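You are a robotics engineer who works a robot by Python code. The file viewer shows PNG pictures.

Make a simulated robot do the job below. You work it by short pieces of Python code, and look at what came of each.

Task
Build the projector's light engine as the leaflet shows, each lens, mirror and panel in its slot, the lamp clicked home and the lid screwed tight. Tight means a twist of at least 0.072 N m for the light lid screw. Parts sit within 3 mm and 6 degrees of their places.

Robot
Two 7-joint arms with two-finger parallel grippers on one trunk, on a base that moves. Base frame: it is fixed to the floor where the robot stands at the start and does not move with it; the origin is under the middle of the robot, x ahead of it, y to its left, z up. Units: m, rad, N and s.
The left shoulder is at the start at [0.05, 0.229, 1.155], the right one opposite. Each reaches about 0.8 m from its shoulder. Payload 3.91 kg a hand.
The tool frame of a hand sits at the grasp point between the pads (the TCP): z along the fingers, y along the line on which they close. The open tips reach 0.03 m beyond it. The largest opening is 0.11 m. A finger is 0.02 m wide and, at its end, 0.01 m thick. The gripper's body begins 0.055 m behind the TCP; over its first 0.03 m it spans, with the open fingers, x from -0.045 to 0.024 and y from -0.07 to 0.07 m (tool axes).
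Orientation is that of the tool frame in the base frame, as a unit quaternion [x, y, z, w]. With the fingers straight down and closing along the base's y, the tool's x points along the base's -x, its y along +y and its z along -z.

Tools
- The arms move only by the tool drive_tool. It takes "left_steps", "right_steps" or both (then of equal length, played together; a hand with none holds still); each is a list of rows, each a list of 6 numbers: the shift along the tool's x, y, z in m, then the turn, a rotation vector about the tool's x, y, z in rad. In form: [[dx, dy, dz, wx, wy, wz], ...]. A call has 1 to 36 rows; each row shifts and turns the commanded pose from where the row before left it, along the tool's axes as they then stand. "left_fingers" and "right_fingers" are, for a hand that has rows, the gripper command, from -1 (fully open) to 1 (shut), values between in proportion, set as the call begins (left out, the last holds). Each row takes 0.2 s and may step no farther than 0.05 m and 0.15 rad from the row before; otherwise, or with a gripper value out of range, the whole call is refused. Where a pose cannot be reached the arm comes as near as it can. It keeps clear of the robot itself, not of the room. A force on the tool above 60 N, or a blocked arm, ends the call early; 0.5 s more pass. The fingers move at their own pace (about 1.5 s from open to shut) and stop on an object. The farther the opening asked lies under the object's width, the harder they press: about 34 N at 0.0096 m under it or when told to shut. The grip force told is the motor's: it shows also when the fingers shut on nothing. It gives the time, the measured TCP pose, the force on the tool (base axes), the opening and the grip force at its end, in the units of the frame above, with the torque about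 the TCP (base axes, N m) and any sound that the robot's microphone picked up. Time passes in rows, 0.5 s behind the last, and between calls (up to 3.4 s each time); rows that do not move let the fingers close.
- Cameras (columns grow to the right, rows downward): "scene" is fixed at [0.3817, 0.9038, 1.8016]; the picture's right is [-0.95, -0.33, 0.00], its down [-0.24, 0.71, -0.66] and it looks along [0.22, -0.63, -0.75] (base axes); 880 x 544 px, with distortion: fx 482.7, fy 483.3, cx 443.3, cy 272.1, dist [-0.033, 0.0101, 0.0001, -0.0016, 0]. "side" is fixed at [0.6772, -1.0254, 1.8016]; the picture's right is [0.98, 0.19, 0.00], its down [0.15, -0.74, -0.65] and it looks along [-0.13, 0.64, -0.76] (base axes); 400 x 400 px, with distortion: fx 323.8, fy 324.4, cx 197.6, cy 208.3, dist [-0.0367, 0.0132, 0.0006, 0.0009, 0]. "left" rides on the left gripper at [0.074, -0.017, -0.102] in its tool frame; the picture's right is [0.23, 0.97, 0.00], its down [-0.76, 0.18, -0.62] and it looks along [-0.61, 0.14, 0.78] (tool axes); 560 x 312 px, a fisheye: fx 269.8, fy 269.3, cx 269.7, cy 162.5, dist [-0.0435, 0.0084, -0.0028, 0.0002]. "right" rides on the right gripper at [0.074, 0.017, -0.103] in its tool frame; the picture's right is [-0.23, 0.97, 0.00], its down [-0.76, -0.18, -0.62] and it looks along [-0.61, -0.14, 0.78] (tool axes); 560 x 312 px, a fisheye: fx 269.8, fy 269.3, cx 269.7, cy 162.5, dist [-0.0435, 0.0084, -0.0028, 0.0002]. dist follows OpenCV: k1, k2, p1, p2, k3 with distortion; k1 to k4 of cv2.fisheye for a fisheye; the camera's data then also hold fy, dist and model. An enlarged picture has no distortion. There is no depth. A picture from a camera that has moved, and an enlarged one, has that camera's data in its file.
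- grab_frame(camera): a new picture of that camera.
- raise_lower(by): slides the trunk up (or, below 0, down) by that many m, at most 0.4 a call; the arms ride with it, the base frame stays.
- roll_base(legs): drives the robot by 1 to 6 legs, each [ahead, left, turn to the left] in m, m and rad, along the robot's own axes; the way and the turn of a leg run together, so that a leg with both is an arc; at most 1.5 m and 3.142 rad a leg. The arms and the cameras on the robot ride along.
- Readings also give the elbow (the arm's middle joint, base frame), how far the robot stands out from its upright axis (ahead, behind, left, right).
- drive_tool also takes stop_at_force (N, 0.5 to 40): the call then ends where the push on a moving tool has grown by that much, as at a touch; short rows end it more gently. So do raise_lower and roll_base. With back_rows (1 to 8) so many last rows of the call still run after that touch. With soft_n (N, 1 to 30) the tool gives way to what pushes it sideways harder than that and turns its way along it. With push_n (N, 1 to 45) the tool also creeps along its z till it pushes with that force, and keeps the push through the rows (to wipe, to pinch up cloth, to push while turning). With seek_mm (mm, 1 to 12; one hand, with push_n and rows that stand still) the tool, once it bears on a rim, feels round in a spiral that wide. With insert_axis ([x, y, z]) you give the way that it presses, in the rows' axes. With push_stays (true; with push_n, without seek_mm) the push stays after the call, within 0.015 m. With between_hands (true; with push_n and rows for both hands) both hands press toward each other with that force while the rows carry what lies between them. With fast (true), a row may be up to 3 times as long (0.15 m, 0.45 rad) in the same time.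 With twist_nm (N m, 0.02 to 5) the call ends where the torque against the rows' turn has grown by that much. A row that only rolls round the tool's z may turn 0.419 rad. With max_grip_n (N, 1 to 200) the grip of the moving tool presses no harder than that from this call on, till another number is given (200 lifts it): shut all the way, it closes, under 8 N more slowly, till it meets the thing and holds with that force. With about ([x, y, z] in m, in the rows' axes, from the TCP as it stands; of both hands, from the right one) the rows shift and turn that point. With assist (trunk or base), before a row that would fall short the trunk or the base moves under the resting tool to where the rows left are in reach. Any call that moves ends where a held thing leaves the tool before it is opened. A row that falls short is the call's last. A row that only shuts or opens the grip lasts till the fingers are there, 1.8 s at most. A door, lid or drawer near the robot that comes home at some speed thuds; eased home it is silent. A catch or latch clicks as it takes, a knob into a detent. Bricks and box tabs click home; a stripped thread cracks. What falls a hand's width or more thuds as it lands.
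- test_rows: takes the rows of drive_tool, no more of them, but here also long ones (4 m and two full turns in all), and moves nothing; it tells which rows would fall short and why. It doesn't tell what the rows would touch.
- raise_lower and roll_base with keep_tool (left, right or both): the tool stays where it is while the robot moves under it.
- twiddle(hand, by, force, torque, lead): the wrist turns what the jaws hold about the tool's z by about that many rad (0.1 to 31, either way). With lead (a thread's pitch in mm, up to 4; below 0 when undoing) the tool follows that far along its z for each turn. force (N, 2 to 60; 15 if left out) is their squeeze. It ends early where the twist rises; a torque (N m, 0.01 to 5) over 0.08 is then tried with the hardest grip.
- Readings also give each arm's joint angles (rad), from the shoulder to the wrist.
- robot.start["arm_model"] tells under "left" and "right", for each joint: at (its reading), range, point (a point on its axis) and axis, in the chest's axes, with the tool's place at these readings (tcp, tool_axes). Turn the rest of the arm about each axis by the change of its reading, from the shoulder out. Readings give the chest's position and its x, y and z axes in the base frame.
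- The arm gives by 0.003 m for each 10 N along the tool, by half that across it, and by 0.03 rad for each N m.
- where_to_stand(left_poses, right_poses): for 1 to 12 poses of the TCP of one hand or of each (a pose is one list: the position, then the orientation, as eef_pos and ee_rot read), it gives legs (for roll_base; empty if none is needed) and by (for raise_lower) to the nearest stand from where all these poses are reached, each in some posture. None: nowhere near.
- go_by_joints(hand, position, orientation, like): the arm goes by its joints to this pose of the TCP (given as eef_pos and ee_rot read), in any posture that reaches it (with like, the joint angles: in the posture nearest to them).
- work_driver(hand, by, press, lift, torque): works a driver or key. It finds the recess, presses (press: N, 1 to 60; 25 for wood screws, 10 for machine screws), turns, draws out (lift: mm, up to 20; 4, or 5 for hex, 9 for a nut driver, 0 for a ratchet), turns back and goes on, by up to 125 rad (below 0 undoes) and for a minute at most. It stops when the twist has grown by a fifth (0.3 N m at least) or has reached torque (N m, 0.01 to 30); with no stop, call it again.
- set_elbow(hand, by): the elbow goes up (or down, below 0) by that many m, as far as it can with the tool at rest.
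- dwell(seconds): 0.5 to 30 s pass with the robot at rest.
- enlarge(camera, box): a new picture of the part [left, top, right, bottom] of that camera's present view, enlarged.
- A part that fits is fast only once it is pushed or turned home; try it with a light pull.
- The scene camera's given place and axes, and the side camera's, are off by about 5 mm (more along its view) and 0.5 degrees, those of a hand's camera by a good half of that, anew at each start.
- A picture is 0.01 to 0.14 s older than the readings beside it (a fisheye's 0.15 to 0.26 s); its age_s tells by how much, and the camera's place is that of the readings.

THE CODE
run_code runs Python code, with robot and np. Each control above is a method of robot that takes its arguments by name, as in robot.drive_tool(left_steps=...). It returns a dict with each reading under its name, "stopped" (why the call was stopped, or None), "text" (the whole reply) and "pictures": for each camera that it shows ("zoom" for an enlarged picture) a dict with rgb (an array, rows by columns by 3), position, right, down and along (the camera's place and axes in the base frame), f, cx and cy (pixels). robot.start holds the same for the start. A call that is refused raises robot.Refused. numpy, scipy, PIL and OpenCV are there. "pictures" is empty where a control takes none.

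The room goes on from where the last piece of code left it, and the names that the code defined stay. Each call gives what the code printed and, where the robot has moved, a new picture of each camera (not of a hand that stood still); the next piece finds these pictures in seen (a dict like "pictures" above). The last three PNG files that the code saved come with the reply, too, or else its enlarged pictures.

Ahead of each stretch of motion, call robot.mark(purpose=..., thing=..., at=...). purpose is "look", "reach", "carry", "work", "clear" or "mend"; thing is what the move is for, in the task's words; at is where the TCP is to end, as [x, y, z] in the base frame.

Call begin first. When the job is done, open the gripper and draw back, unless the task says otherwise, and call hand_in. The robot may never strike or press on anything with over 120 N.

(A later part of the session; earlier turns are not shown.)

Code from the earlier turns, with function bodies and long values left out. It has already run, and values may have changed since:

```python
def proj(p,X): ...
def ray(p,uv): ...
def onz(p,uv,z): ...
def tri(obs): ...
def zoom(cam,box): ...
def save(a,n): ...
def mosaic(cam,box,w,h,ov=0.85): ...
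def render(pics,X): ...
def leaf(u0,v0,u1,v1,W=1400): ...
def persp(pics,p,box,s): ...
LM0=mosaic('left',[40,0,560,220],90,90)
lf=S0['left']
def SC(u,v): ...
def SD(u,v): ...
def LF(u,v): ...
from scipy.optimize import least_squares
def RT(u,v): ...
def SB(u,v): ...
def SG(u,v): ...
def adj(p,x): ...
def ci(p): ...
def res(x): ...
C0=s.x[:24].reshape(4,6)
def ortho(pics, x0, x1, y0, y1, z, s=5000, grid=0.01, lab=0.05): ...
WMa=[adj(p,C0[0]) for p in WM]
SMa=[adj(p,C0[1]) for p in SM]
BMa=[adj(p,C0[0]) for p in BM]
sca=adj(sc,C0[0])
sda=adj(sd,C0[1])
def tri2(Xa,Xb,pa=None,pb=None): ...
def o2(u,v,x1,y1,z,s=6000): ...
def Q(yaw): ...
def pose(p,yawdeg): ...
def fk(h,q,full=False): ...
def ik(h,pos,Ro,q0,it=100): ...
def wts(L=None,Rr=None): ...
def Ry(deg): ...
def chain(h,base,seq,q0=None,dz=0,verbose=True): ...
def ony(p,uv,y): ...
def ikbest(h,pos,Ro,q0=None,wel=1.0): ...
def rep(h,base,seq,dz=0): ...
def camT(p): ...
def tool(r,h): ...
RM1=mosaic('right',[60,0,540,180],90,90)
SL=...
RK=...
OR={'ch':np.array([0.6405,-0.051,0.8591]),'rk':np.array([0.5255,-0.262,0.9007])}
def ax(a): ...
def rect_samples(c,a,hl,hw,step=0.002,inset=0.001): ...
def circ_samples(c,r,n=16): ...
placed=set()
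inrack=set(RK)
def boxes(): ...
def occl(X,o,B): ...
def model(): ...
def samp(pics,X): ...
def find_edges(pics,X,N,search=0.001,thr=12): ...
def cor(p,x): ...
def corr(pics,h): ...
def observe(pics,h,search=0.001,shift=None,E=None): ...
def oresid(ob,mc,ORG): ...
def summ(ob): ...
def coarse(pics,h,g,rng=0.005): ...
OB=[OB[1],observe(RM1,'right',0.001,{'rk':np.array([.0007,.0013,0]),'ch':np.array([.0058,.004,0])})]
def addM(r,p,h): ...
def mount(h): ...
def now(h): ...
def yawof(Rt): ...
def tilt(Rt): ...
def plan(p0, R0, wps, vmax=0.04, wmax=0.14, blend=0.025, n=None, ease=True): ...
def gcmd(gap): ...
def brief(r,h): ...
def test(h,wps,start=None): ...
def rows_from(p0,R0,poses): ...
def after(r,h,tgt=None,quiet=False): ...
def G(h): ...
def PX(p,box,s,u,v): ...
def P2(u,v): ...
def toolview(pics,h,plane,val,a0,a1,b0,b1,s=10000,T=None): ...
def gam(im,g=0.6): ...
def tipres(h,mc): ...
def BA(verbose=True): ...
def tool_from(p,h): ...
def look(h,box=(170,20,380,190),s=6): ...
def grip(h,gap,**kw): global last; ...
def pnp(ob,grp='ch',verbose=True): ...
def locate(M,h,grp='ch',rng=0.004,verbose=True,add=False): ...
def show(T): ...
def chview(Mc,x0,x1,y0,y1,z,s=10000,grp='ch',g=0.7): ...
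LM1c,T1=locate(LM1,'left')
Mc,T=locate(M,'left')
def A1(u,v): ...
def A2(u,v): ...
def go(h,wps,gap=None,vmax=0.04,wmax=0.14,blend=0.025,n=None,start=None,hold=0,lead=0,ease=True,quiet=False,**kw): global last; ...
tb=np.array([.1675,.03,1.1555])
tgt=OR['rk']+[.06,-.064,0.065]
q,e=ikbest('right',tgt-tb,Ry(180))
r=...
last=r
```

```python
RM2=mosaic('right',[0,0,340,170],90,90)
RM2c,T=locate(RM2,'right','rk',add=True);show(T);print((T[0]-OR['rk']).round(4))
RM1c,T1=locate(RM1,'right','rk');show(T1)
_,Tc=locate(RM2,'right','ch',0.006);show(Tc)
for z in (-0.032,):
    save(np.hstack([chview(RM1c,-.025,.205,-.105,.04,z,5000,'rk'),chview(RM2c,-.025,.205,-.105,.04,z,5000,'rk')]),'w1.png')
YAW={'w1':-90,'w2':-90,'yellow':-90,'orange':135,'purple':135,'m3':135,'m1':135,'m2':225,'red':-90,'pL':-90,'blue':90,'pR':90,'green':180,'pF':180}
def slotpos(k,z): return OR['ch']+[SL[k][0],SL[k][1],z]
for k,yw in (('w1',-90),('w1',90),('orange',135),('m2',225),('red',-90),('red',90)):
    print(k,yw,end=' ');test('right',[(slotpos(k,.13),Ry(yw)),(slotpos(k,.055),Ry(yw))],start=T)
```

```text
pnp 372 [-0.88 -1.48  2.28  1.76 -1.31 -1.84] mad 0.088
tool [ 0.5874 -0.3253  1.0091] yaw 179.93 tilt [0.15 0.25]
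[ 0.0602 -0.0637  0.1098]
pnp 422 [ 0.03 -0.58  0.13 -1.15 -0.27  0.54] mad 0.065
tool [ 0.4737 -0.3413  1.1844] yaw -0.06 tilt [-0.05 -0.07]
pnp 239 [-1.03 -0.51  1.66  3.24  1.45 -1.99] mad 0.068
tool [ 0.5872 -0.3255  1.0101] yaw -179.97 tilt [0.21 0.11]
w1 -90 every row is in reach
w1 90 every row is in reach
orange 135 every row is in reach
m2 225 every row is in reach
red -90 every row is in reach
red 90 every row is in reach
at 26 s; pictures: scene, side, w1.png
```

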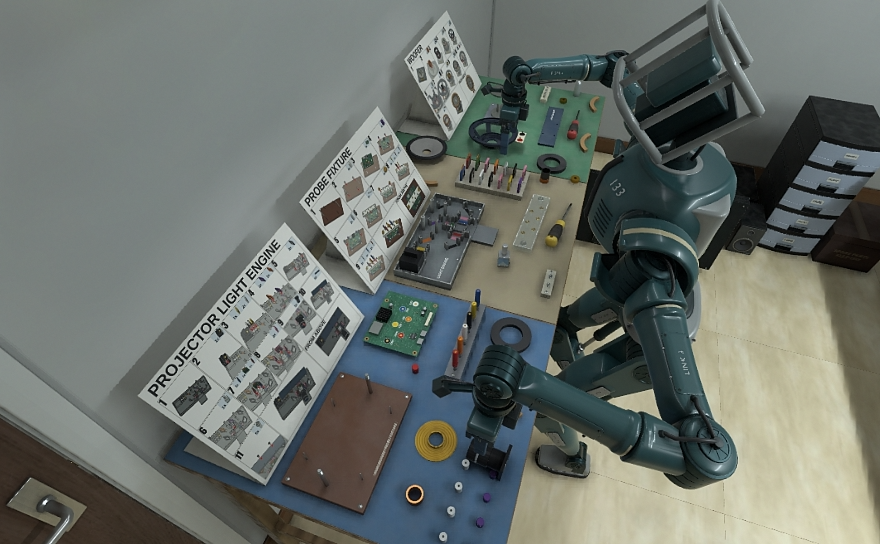

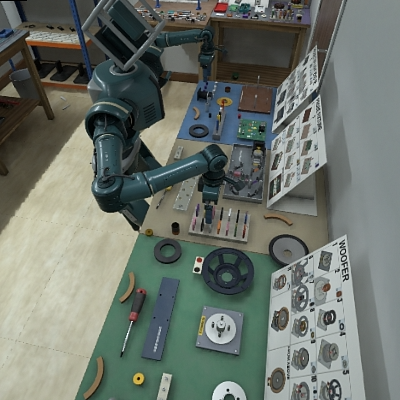

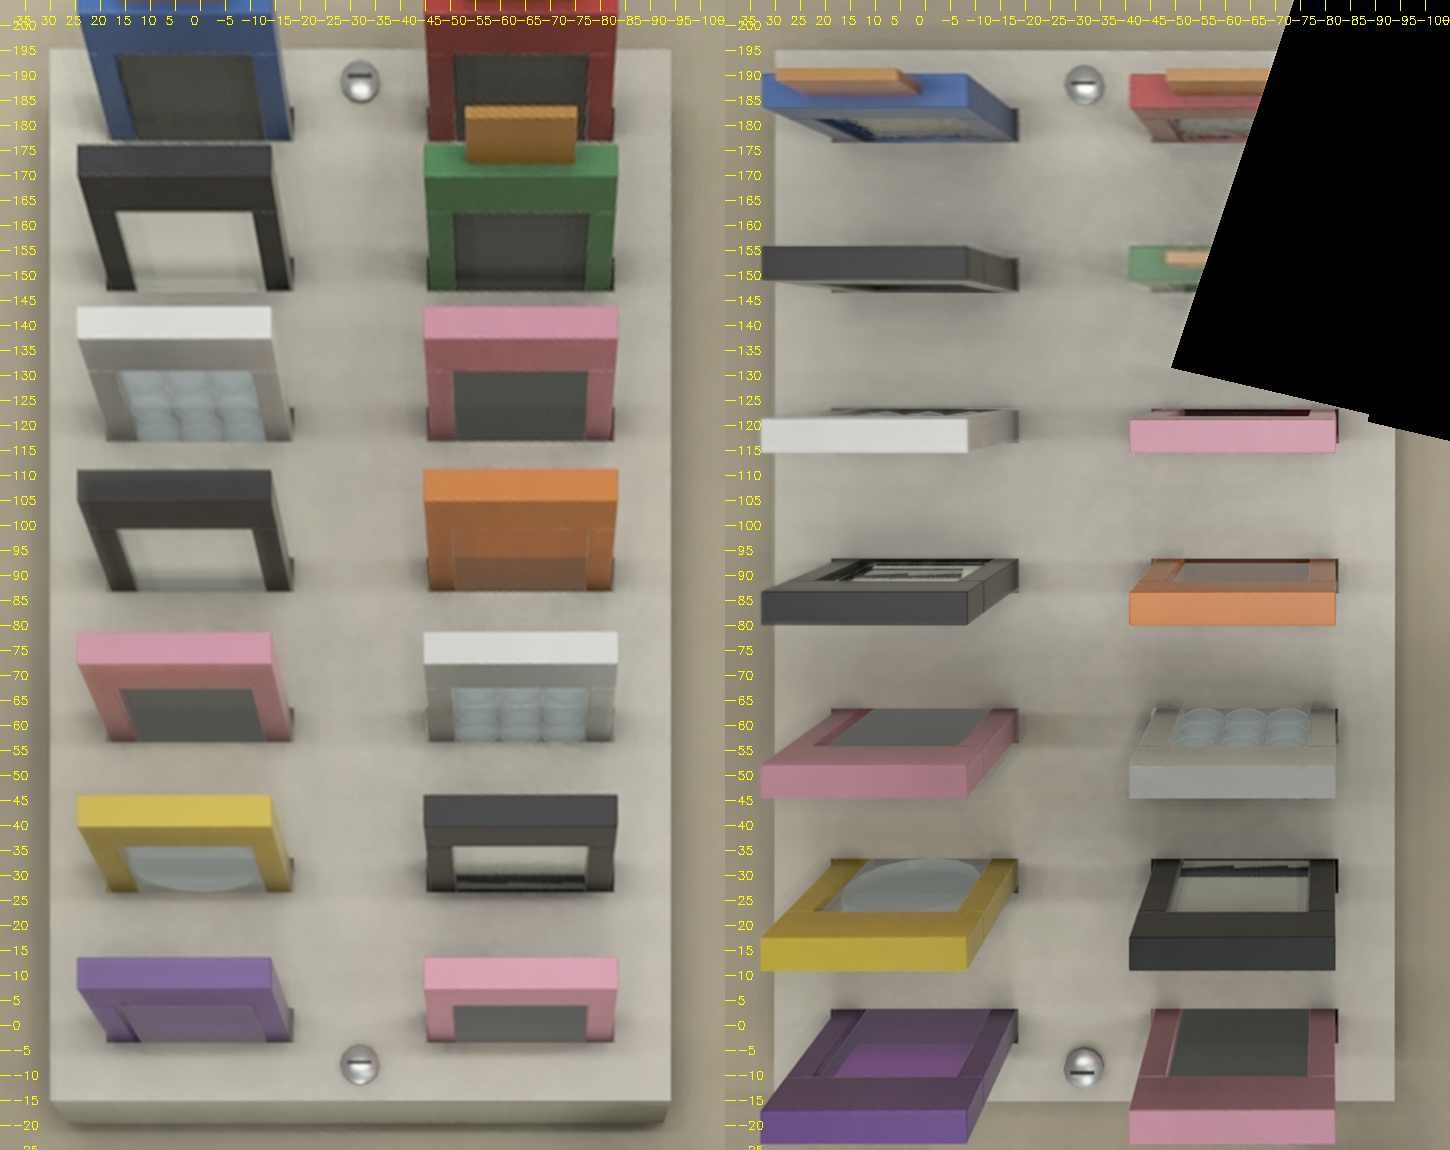

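```python
def rkpos(k): return np.array([RK[k][0]*.03,-RK[k][1]*.064,0])
_boxes0=boxes;_model0=model
def boxes():
    B=_boxes0()
    for k in inrack: B.append((OR['rk']+rkpos(k)+[0,0,-.0175],90,np.array([.0182,.0032,.0160])))
    return B
def model():
    E=_model0()
    E+=[('rk','rack',p,n) for p,n in rect_samples(np.array([.09,-.032,-.032]),0,.105,.062,0.003)]
    for k in RK:
        if k not in inrack: E+=[('rk','e_'+k,p,n) for p,n in rect_samples(rkpos(k)+[0,0,-.032],90,.0187,.0034,0.003)]
    return E
RM2c,T=locate(RM2,'right','rk');show(T);summ(observe(RM2,'right',0.001,{'rk':np.zeros(3)},[e for e in model() if e[1]=='rack']))
GAP=0.043
tg=OR['rk']+rkpos('wB')+[0,0,.017]
go('right',[(tg+[0,0,.035],Ry(180))],start=T,gap=GAP,vmax=0.02,blend=0.01)
M=mosaic('right',[60,0,340,170],90,90);Mc,T=locate(M,'right','rk');show(T);print((T[0]-OR['rk']).round(4))
save(persp(M,G('right'),[60,0,340,170],4),'w1.png')
```

```text
pnp 514 [-1.14 -1.28  2.31  2.73  0.12 -1.56] mad 0.074
tool [ 0.5874 -0.3252  1.0092] yaw 179.97 tilt [0.19 0.16]
rack 84 [ 0.03 -0.11  0.13] mad 0.07
right t 27.1 stopped None pos [0.5882, -0.3242, 0.9507] F [0.2, -0.1, -0.1] T [0.03, -0.01, 0.0] gap 0.0425 grip 0.1 q [1.578, 1.248, -1.632, 1.887, -1.581, 1.525, 0.639]
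    ["right joints allow a turn about the tool's z of: [2.269, -3.491]"]
   at [ 0.5862 -0.3245  0.9524] yaw 179.88 tilt [-0.41  0.01] err mm [-1.02  1.08  1.13] rot mrad [ 0.2  7.1 -2.1]
pnp 298 [-0.55 -1.    0.37  2.21  2.43 -0.75] mad 0.069
tool [ 0.587  -0.3245  0.9513] yaw -180.00 tilt [-0.3 -0.1]
[ 0.0598 -0.0629  0.052 ]
at 27 s; pictures: scene, right, side, w1.png
```

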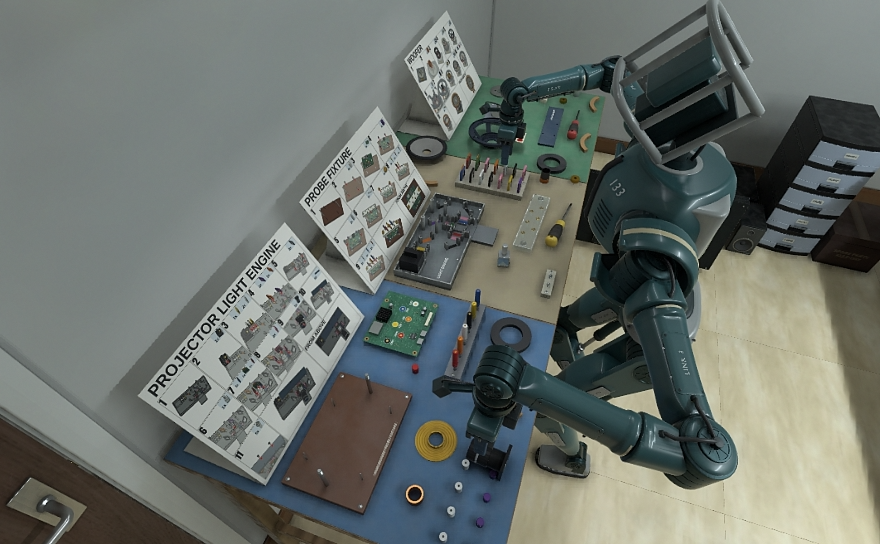

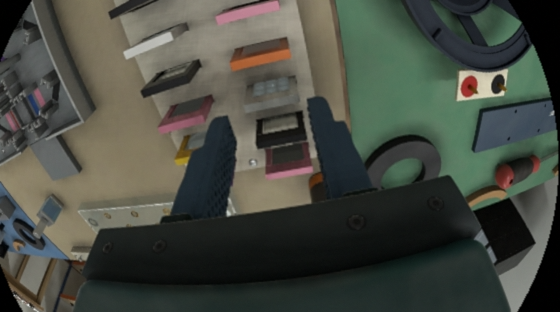

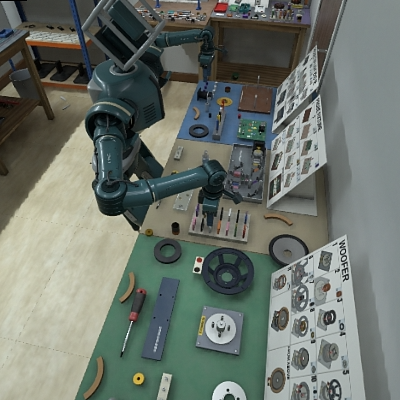

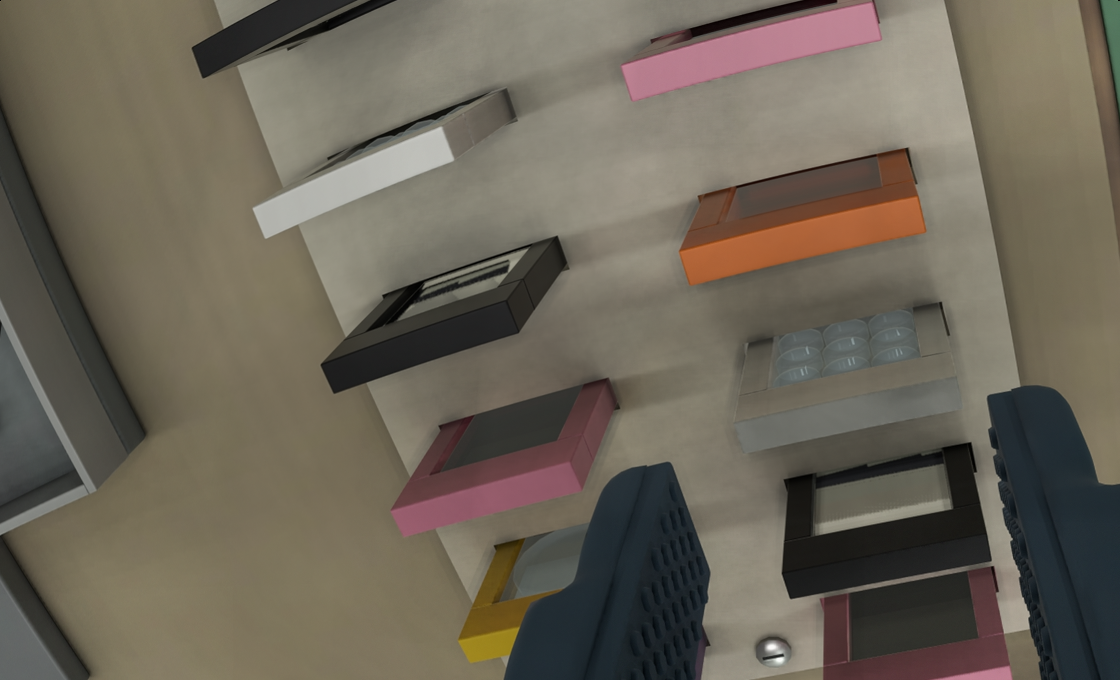

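```python
go('right',[(tg,Ry(180))],start=T,vmax=0.015,blend=0.006)
M=mosaic('right',[60,0,340,170],90,90);Mc,T=locate(M,'right','rk');show(T);print((T[0]-OR['rk']).round(4))
save(np.vstack([gam(toolview(M,'right','z',0.03,-.04,.04,-.02,.02)),gam(toolview(M,'right','z',T[0][2]-OR['rk'][2],-.04,.04,-.02,.02))]),'w1.png')
```

```text
right t 28.3 stopped None pos [0.5872, -0.3282, 0.9159] F [0.5, 0.3, -0.1] T [-0.01, 0.0, -0.02] gap 0.0425 grip 0.0 q [1.508, 1.246, -1.66, 1.878, -1.641, 1.436, 0.637]
    ["right joints allow a turn about the tool's z of: [2.269, -3.491]"]
   at [ 0.5882 -0.3275  0.919 ] yaw 179.93 tilt [ 0.23 -0.29] err mm [ 0.95 -1.87  2.78] rot mrad [-5.  -4.  -1.2]
pnp 266 [-0.06 -0.09  2.52  0.51  2.8  -0.48] mad 0.070
tool [ 0.5867 -0.3274  0.917 ] yaw -179.95 tilt [ 0.23 -0.4 ]
[ 0.0595 -0.0658  0.0177]
at 28 s; pictures: scene, right, side, w1.png
```

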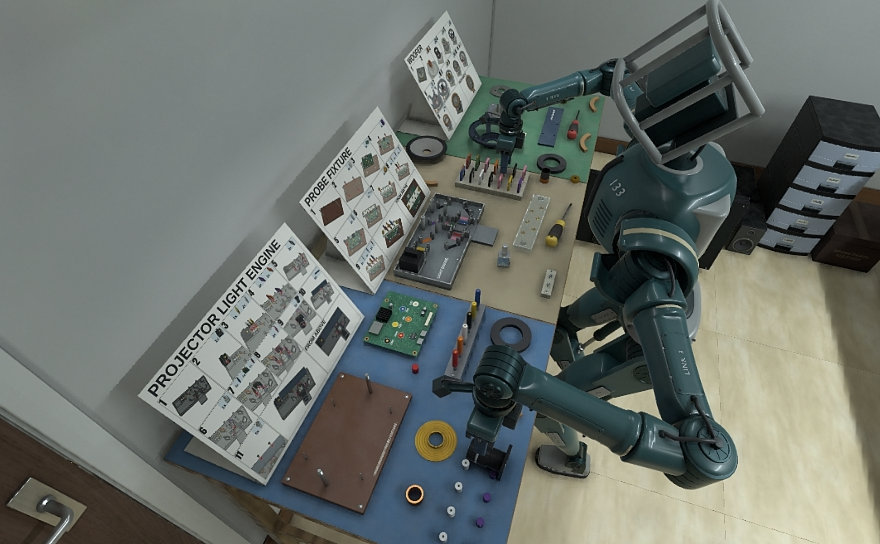

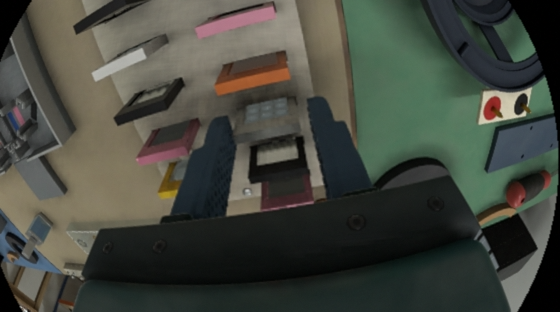

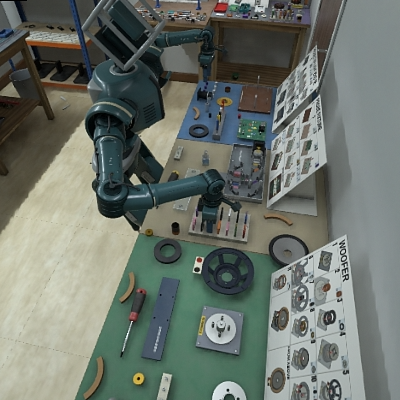

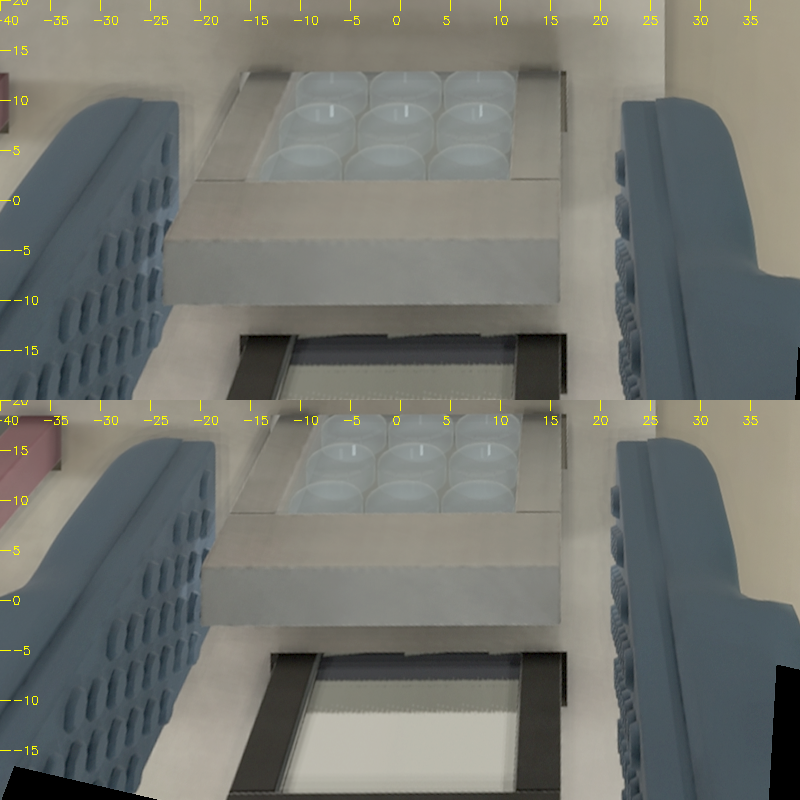

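```python
go('right',[(tg,Ry(180))],start=T,n=1,ease=False)
M=mosaic('right',[60,0,340,170],90,90);Mc,T=locate(M,'right','rk');show(T);print((T[0]-OR['rk']).round(4))
if abs(T[0][1]-tg[1])<0.0012:
    grip('right',0.0)
    M=mosaic('right',[60,0,340,170],90,90);Mc,T=locate(M,'right','rk');show(T);print((T[0]-OR['rk']).round(4))
save(np.vstack([gam(toolview(M,'right','z',0.03,-.04,.04,-.02,.02)),gam(toolview(M,'right','z',T[0][2]-OR['rk'][2],-.04,.04,-.02,.02))]),'w1.png')
```

```text
right t 28.8 stopped None pos [0.5872, -0.3241, 0.9154] F [0.2, -0.2, -0.5] T [0.02, 0.02, 0.0] gap 0.0425 grip 0.2 q [1.504, 1.244, -1.658, 1.876, -1.634, 1.433, 0.637]
    ["right joints allow a turn about the tool's z of: [2.269, -3.491]"]
   at [ 0.5863 -0.3258  0.917 ] yaw -179.98 tilt [-0.01  0.21] err mm [-0.85 -0.18  0.76] rot mrad [3.6 0.1 0.4]
pnp 261 [ 0.51 -0.82  0.26  4.64  5.06  3.57] mad 0.077
tool [ 0.587  -0.3271  0.916 ] yaw -179.95 tilt [ 0.17 -0.2 ]
[ 0.0598 -0.0655  0.0167]
at 29 s; pictures: scene, side, w1.png
```

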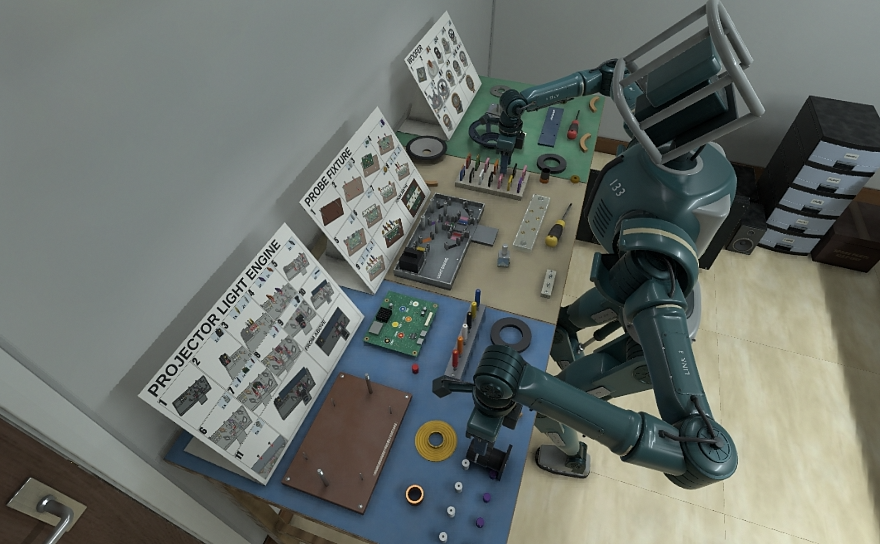

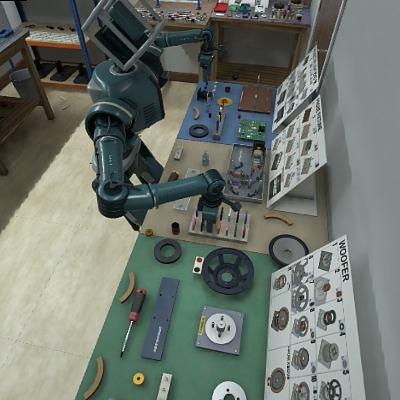

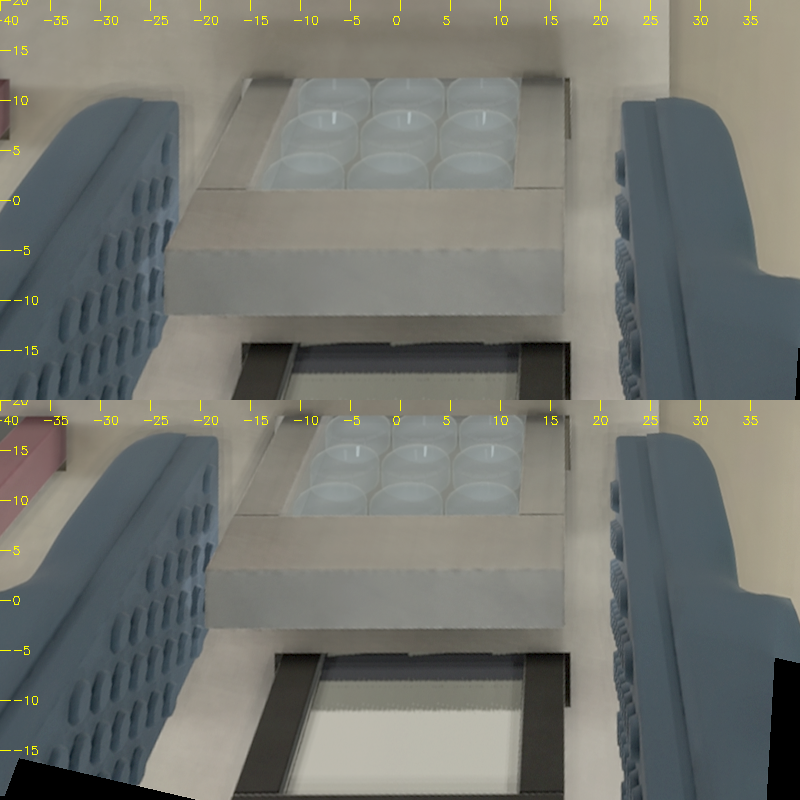

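```python
grip('right',0.0)
M=mosaic('right',[60,0,340,170],90,90);Mc,T=locate(M,'right','rk');show(T);print((T[0]-OR['rk']).round(4))
save(np.vstack([gam(toolview(M,'right','z',0.03,-.04,.04,-.02,.02)),gam(toolview(M,'right','z',T[0][2]-OR['rk'][2],-.04,.04,-.02,.02))]),'w1.png')
```

```text
right t 29.8 stopped None pos [0.5872, -0.3242, 0.9153] F [0.4, -0.1, 0.1] T [-0.03, 0.01, 0.01] gap 0.0349 grip 34.2 q [1.504, 1.244, -1.658, 1.876, -1.634, 1.431, 0.637]
    ["right joints allow a turn about the tool's z of: [2.269, -3.491]"]
   at [ 0.5863 -0.3259  0.917 ] yaw 179.99 tilt [0.01 0.22]
pnp 256 [-1.05 -1.86  1.08  1.98  1.88  0.35] mad 0.066
tool [ 0.5875 -0.3253  0.9149] yaw -179.96 tilt [0.09 0.1 ]
[ 0.0603 -0.0637  0.0156]
at 30 s; pictures: scene, right, side, w1.png
```

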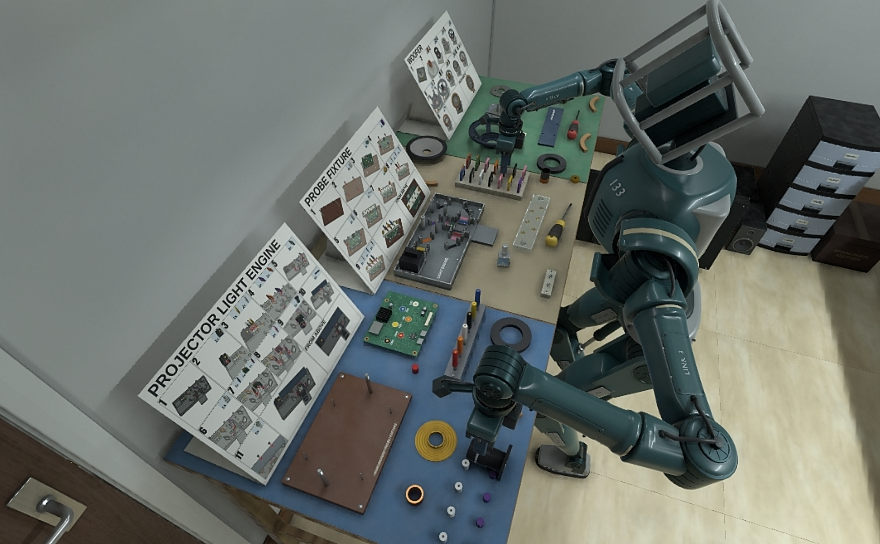

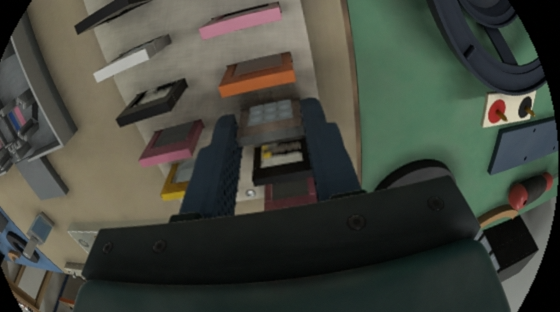

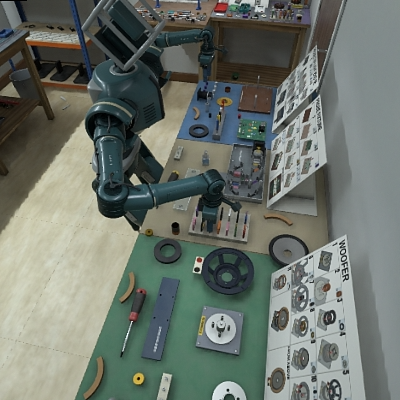

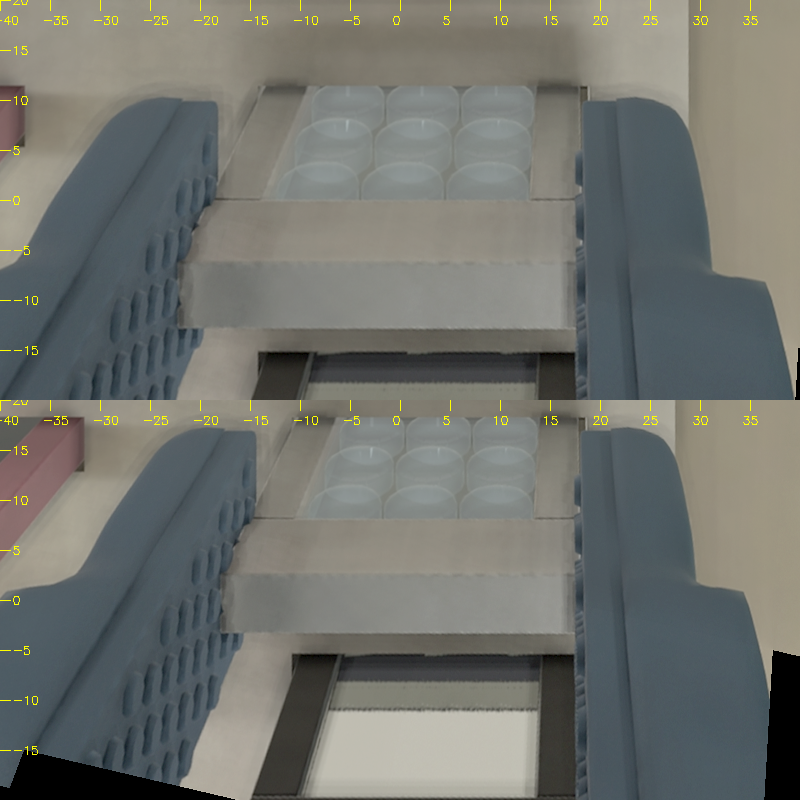

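```python
OB[:]=[OB[0],OB[1],OB[2]]
def see(h,grp,box=None,rng=0.004,add=False):
    box=box or ([0,0,430,170] if grp=='ch' else [60,0,420,170])
    M=mosaic(h,box,90,90);Mc,T=locate(M,h,grp,rng,add=add)
    print('  tool in',grp,((T[0]-OR[grp])*1000).round(2),'yaw %.2f'%yawof(T[1]),'tilt',tilt(T[1]))
    return M,Mc,T
M,Mc,T=see('right','rk',add=True)
ZT=T[0][2]-OR['rk'][2];PH=0.042
inrack.discard('wB')
robot.mark(purpose='carry',thing='white lens array',at=[float(v) for v in slotpos('w1',PH+ZT)])
hov=0.0275+PH+ZT
go('right',[(T[0]+[0,0,.09],T[1]),(slotpos('w1',.145),Ry(90)),(slotpos('w1',hov+.003),Ry(90))],start=T,vmax=0.04,hold=2)
M,Mc,T=see('right','ch',add=True)
save(persp(M,G('right'),[100,0,400,170],5),'w1.png')
save(gam(toolview(M,'right','x',0.0027,-.03,.03,0.005,.07),.8),'w2.png')
```

```text
pnp 257 [-1.05 -1.89  1.13  2.01  1.76  0.28] mad 0.077
  tool in rk [ 60.27 -63.68  15.56] yaw -179.96 tilt [0.1  0.11]
right t 33.7 stopped None pos [0.7232, 0.0933, 0.9496] F [0.0, 0.5, 0.3] T [-0.02, -0.04, 0.0] gap 0.0349 grip 33.3 q [1.557, -0.169, -1.635, 0.73, -1.531, 1.517, 2.47]
    ["right joints allow a turn about the tool's z of: [0.524, -5.411]"]
   at [0.7237 0.0928 0.9508] yaw 89.84 tilt [-0.06  0.16] err mm [ 1.94 -1.57  3.01] rot mrad [ 2.8  1.  -2.7]
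pnp 159 [0.11 0.98 1.92 2.74 0.68 0.7 ] mad 0.025
  tool in ch [ 77.13 143.12  89.98] yaw 89.84 tilt [-0.15  0.02]
at 34 s; pictures: scene, right, side, w1.png, w2.png
```

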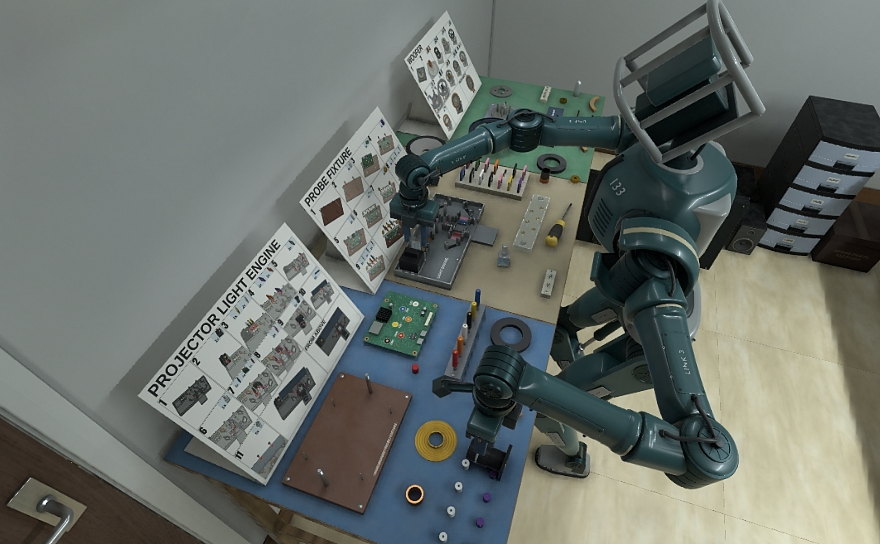

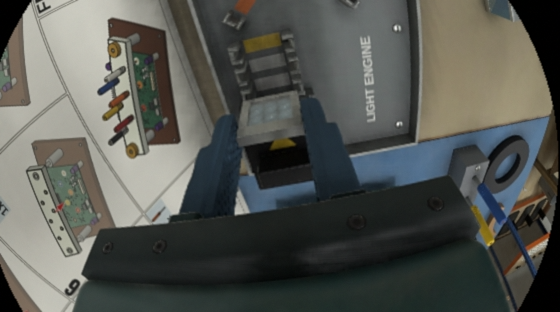

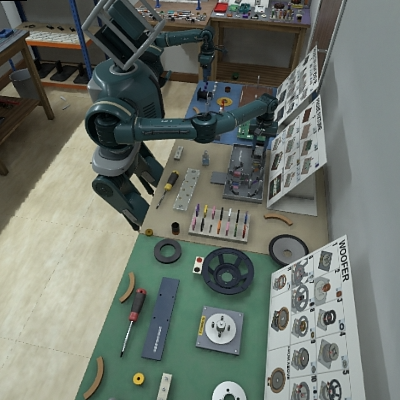

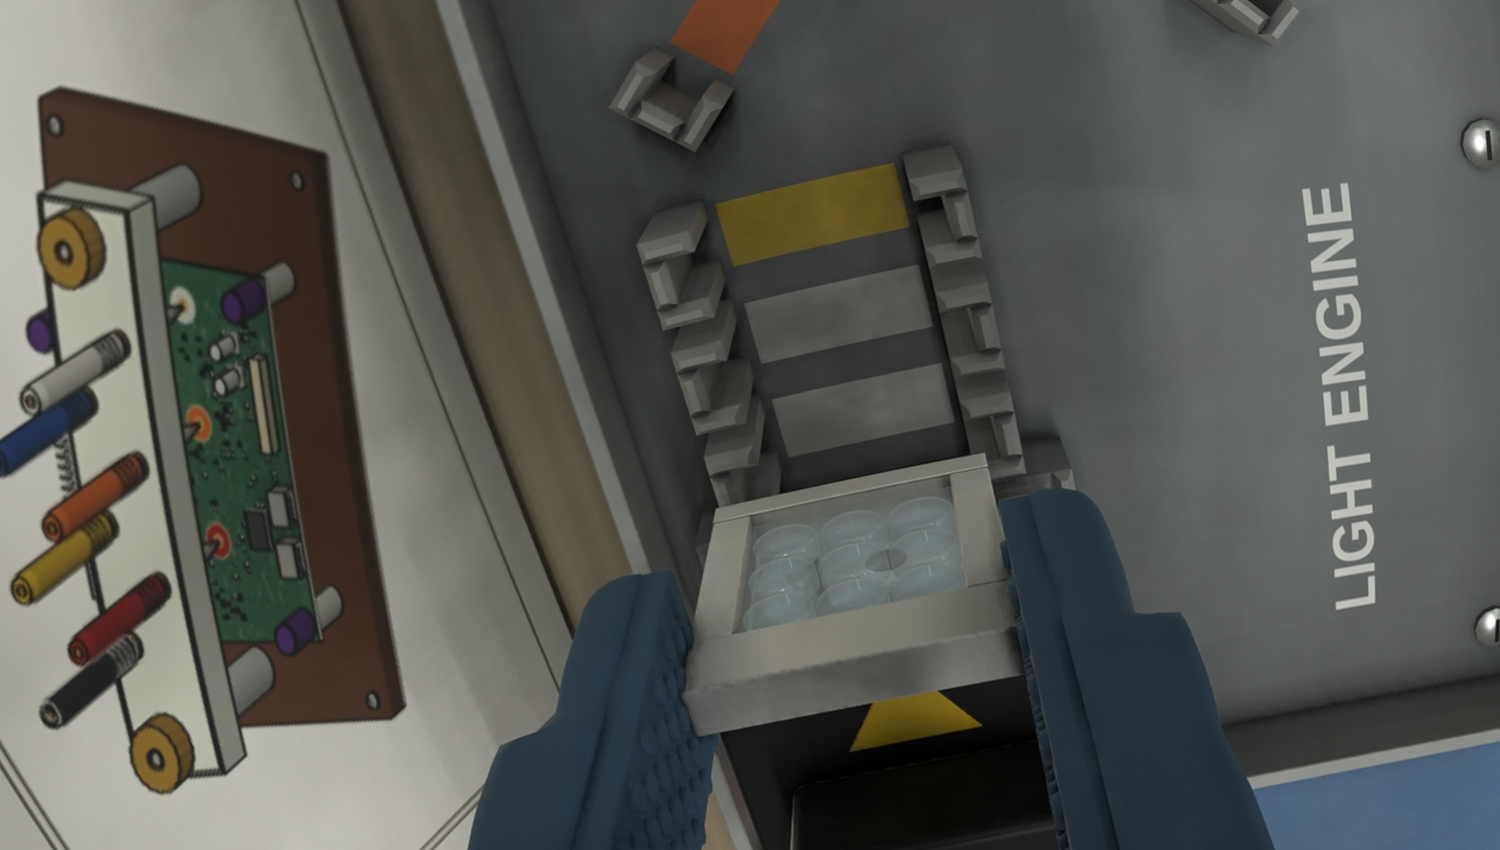

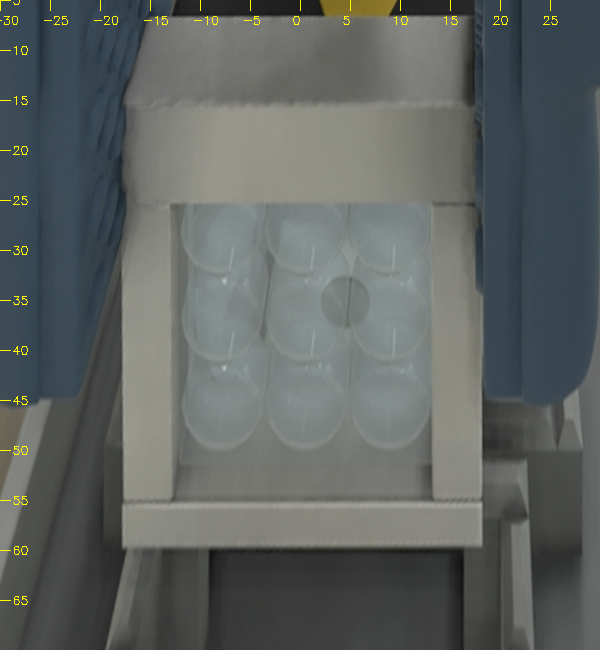

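```python
PH=0.045
def tool_edge(M,h,z,x0,ys,search=0.002):
    pc=corr(M,h);t,Rt=tool_from(M[0],h)
    # pictures re-expressed in a frame with z up: (x,-y,-z) of the tool
    F=Rt@np.diag([1,-1,-1]);pl=[]
    for p in pc:
        q=dict(p);q['position']=F.T@(p['position']-t)
        for k in('right','down','along'): q[k]=F.T@p[k]
        pl.append(q)
    X=np.array([[x0,-y,-z] for y in ys]);N=np.tile([1.,0,0],(len(ys),1))
    d,ok,st=find_edges(pl,X,N,search,thr=4)
    return x0+d,ok,st
def held(M,zt,xexp,h='right'):
    ys=np.linspace(-.016,.016,17)
    xb,ok,st=tool_edge(M,h,zt+PH,xexp+.003,ys,0.0012)
    s=least_squares(lambda v:(v[0]+v[1]*ys[ok]-xb[ok])/5e-5,[np.median(xb[ok]),0],loss='cauchy',x_scale=[1e-4,1e-2])
    y2=np.array([-.016,-.015,-.014,-.013,.012,.013,.014,.015]);xt,ok2,st2=tool_edge(M,h,zt,xexp-.003,y2,0.0012)
    xtc=np.median(xt[ok2])+.003 if ok2.any() else np.nan
    print('  held: foot x %.2f (n %d, mad %.3f) yaw %.2f deg, top x %.2f (n %d)'%((s.x[0]-.003)*1000,ok.sum(),np.median(abs(s.fun))*.05,np.degrees(s.x[1]),xtc*1000,ok2.sum()))
    return np.array([s.x[0]-.003,.0002,zt+PH]),s.x[1],xtc
def footerr(T,foot,k):
    f=T[0]+T[1]@foot-slotpos(k,0);print('  foot off slot',(f*1000).round(2));return f
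M,Mc,T=see('right','ch')
foot,yw,xt=held(M,ZT,-.0004);footerr(T,foot,'w1')
go('right',[(slotpos('w1',.0255)-Ry(90)@foot,Ry(90))],start=T,n=2,ease=False,hold=2)
M,Mc,T=see('right','ch');footerr(T,foot,'w1')
save(persp(M,G('right'),[200,20,340,150],5),'w1.png')
```

```text
pnp 156 [0.1  0.96 1.92 2.66 0.7  0.73] mad 0.025
  tool in ch [ 77.14 143.11  89.97] yaw 89.84 tilt [-0.15  0.02]
  held: foot x -0.71 (n 17, mad 0.006) yaw -0.11 deg, top x -0.23 (n 8)
  foot off slot [ 1.78  0.85 29.41]
right t 34.6 stopped None pos [0.7207, 0.0921, 0.9459] F [-0.4, 0.4, 0.8] T [0.02, 0.0, 0.01] gap 0.0349 grip 34.1 q [1.553, -0.155, -1.637, 0.757, -1.532, 1.513, 2.484]
    ["right joints allow a turn about the tool's z of: [0.524, -5.411]"]
   at [0.7221 0.093  0.9472] yaw 89.95 tilt [-0.14  0.15] err mm [ 0.12 -0.64  1.48] rot mrad [ 2.7  2.4 -0.9]
pnp 161 [ 0.5  -0.47  2.06  2.48  0.44  0.64] mad 0.023
  tool in ch [ 74.93 142.43  85.44] yaw 89.94 tilt [-0.21  0.03]
  foot off slot [-0.49  0.17 24.89]
at 35 s; pictures: scene, side, w1.png
```

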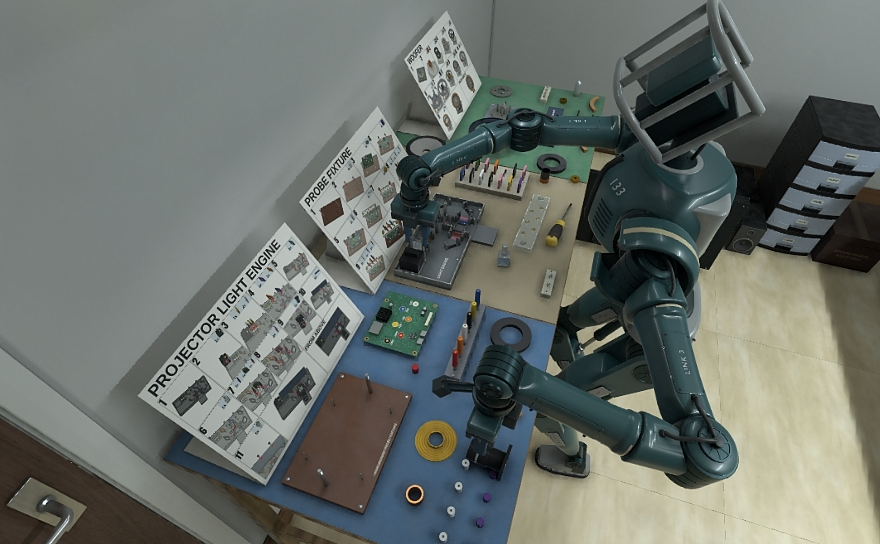

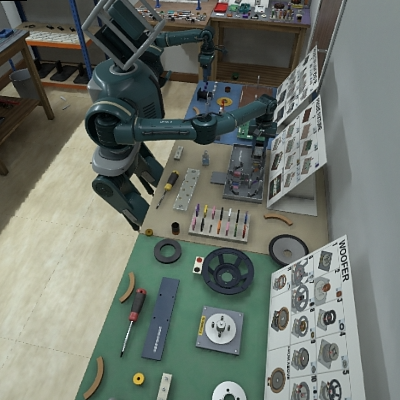

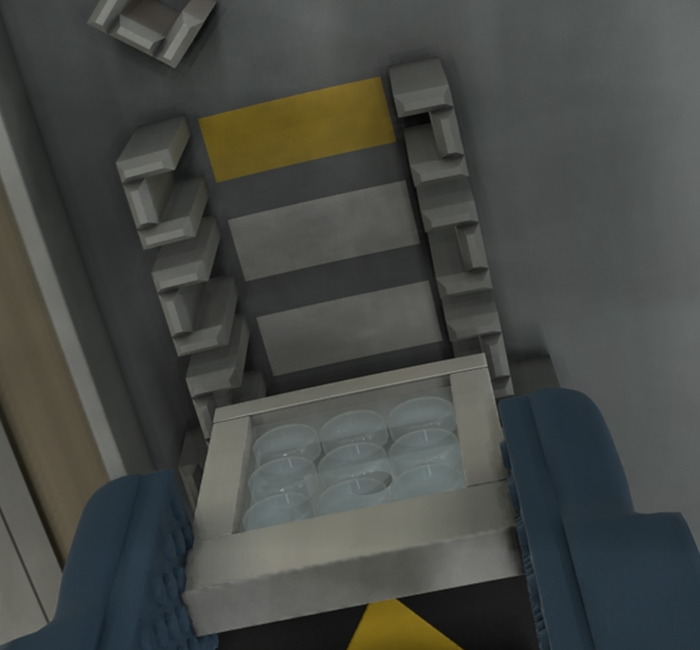

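```python
def insert(k,T,foot,yaw,h='right',f=4,over=0.002):
    Rm=Ry(yaw)
    r=go(h,[(slotpos(k,.019)-Rm@foot,Rm),(slotpos(k,-over)-Rm@foot,Rm)],start=T,vmax=0.005,ease=False,stop_at_force=f,hold=1)
    return r
r=insert('w1',T,foot,90)
M,Mc,T=see('right','ch');footerr(T,foot,'w1');held(M,ZT,-.0004)
save(persp(M,G('right'),[200,20,340,150],5),'w1.png')
```

```text
right t 36.6 stopped stopped in row 7 (right hand): the force on the tool changed by as much as was asked; the commanded pose now lies on the row's line, as far along as the tool got pos [0.7207, 0.0937, 0.9216] F [0.2, 0.0, 0.7] T [0.0, 0.01, 0.04] gap 0.0349 grip 33.8 q [1.511, -0.164, -1.656, 0.738, -1.55, 1.475, 2.475]
    ["right joints allow a turn about the tool's z of: [0.524, -5.411]", "stopped in row 7 (right hand): the force on the tool changed by as much as was asked; the commanded pose now lies on the row's line, as far along as the tool got"]
   at [0.7214 0.0941 0.9224] yaw 89.91 tilt [0.03 0.21] err mm [-0.52  0.47  4.11] rot mrad [ 3.7 -0.5 -1.6]
pnp 158 [-0.35 -0.58  1.03  3.78  1.15 -0.32] mad 0.020
  tool in ch [ 74.83 142.53  61.21] yaw 89.97 tilt [-0.06  0.01]
  foot off slot [-0.43  0.25  0.66]
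  held: foot x -0.73 (n 15, mad 0.012) yaw -0.07 deg, top x -0.17 (n 7)
at 37 s; pictures: scene, right, side, w1.png
```

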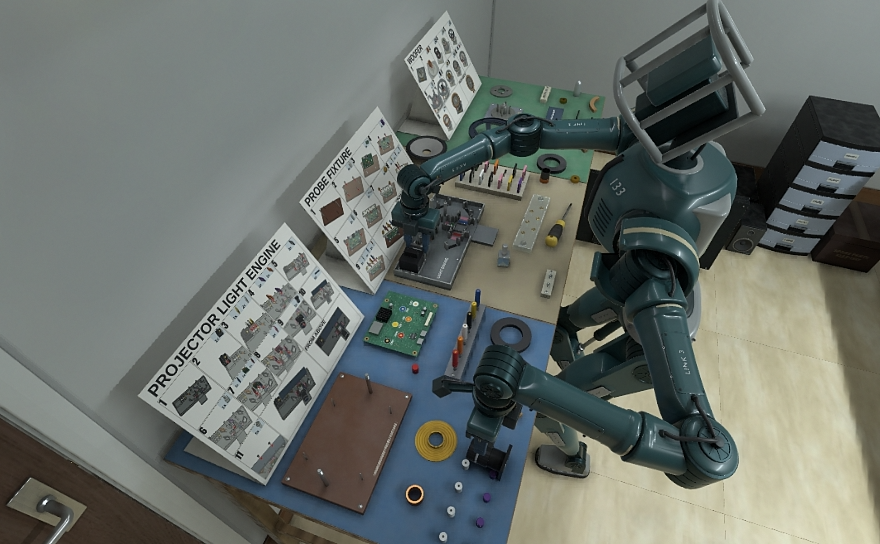

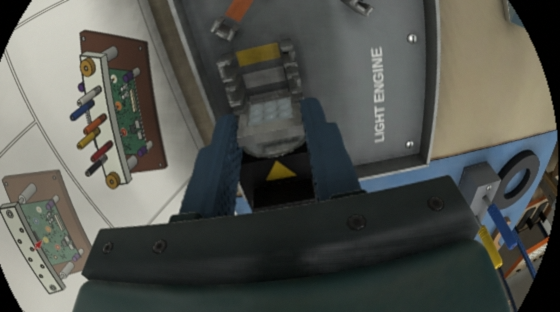

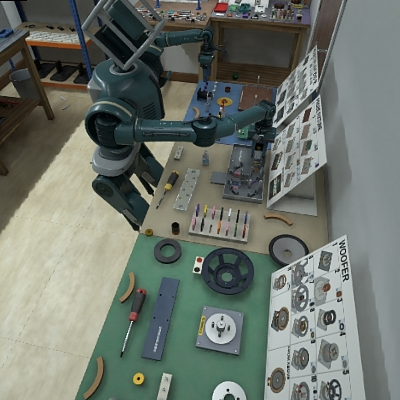

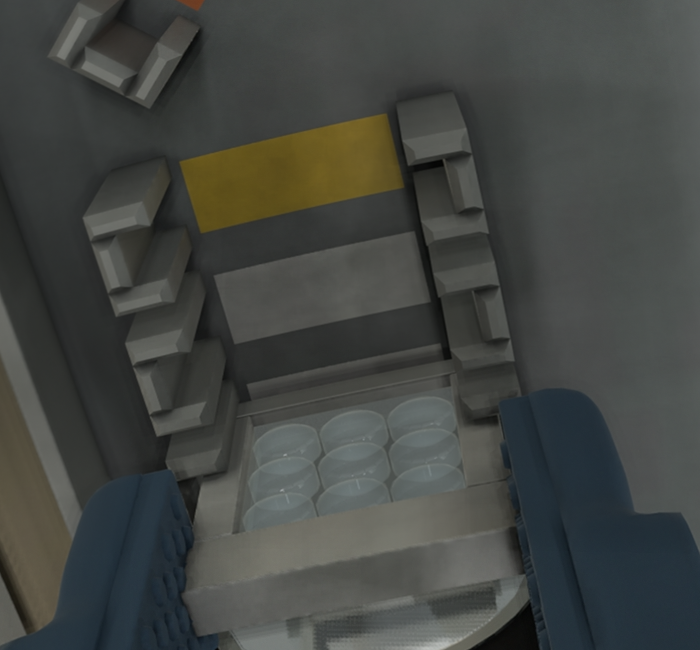

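```python
placed.add('w1');Tcur=T
McW1=Mc
a=chview(LM1c,-.06,.125,-.125,.23,0.016,5000);save(a,'w1.png')
sc_ch=[dict(p,position=p['position']+OR['ch']-np.array([.644,-.051,.8591])) for p in WMa]
save(chview(sc_ch,-.06,.125,-.125,.23,0.016,5000),'w2.png')
```

```text
at 37 s; pictures: w1.png, w2.png
```

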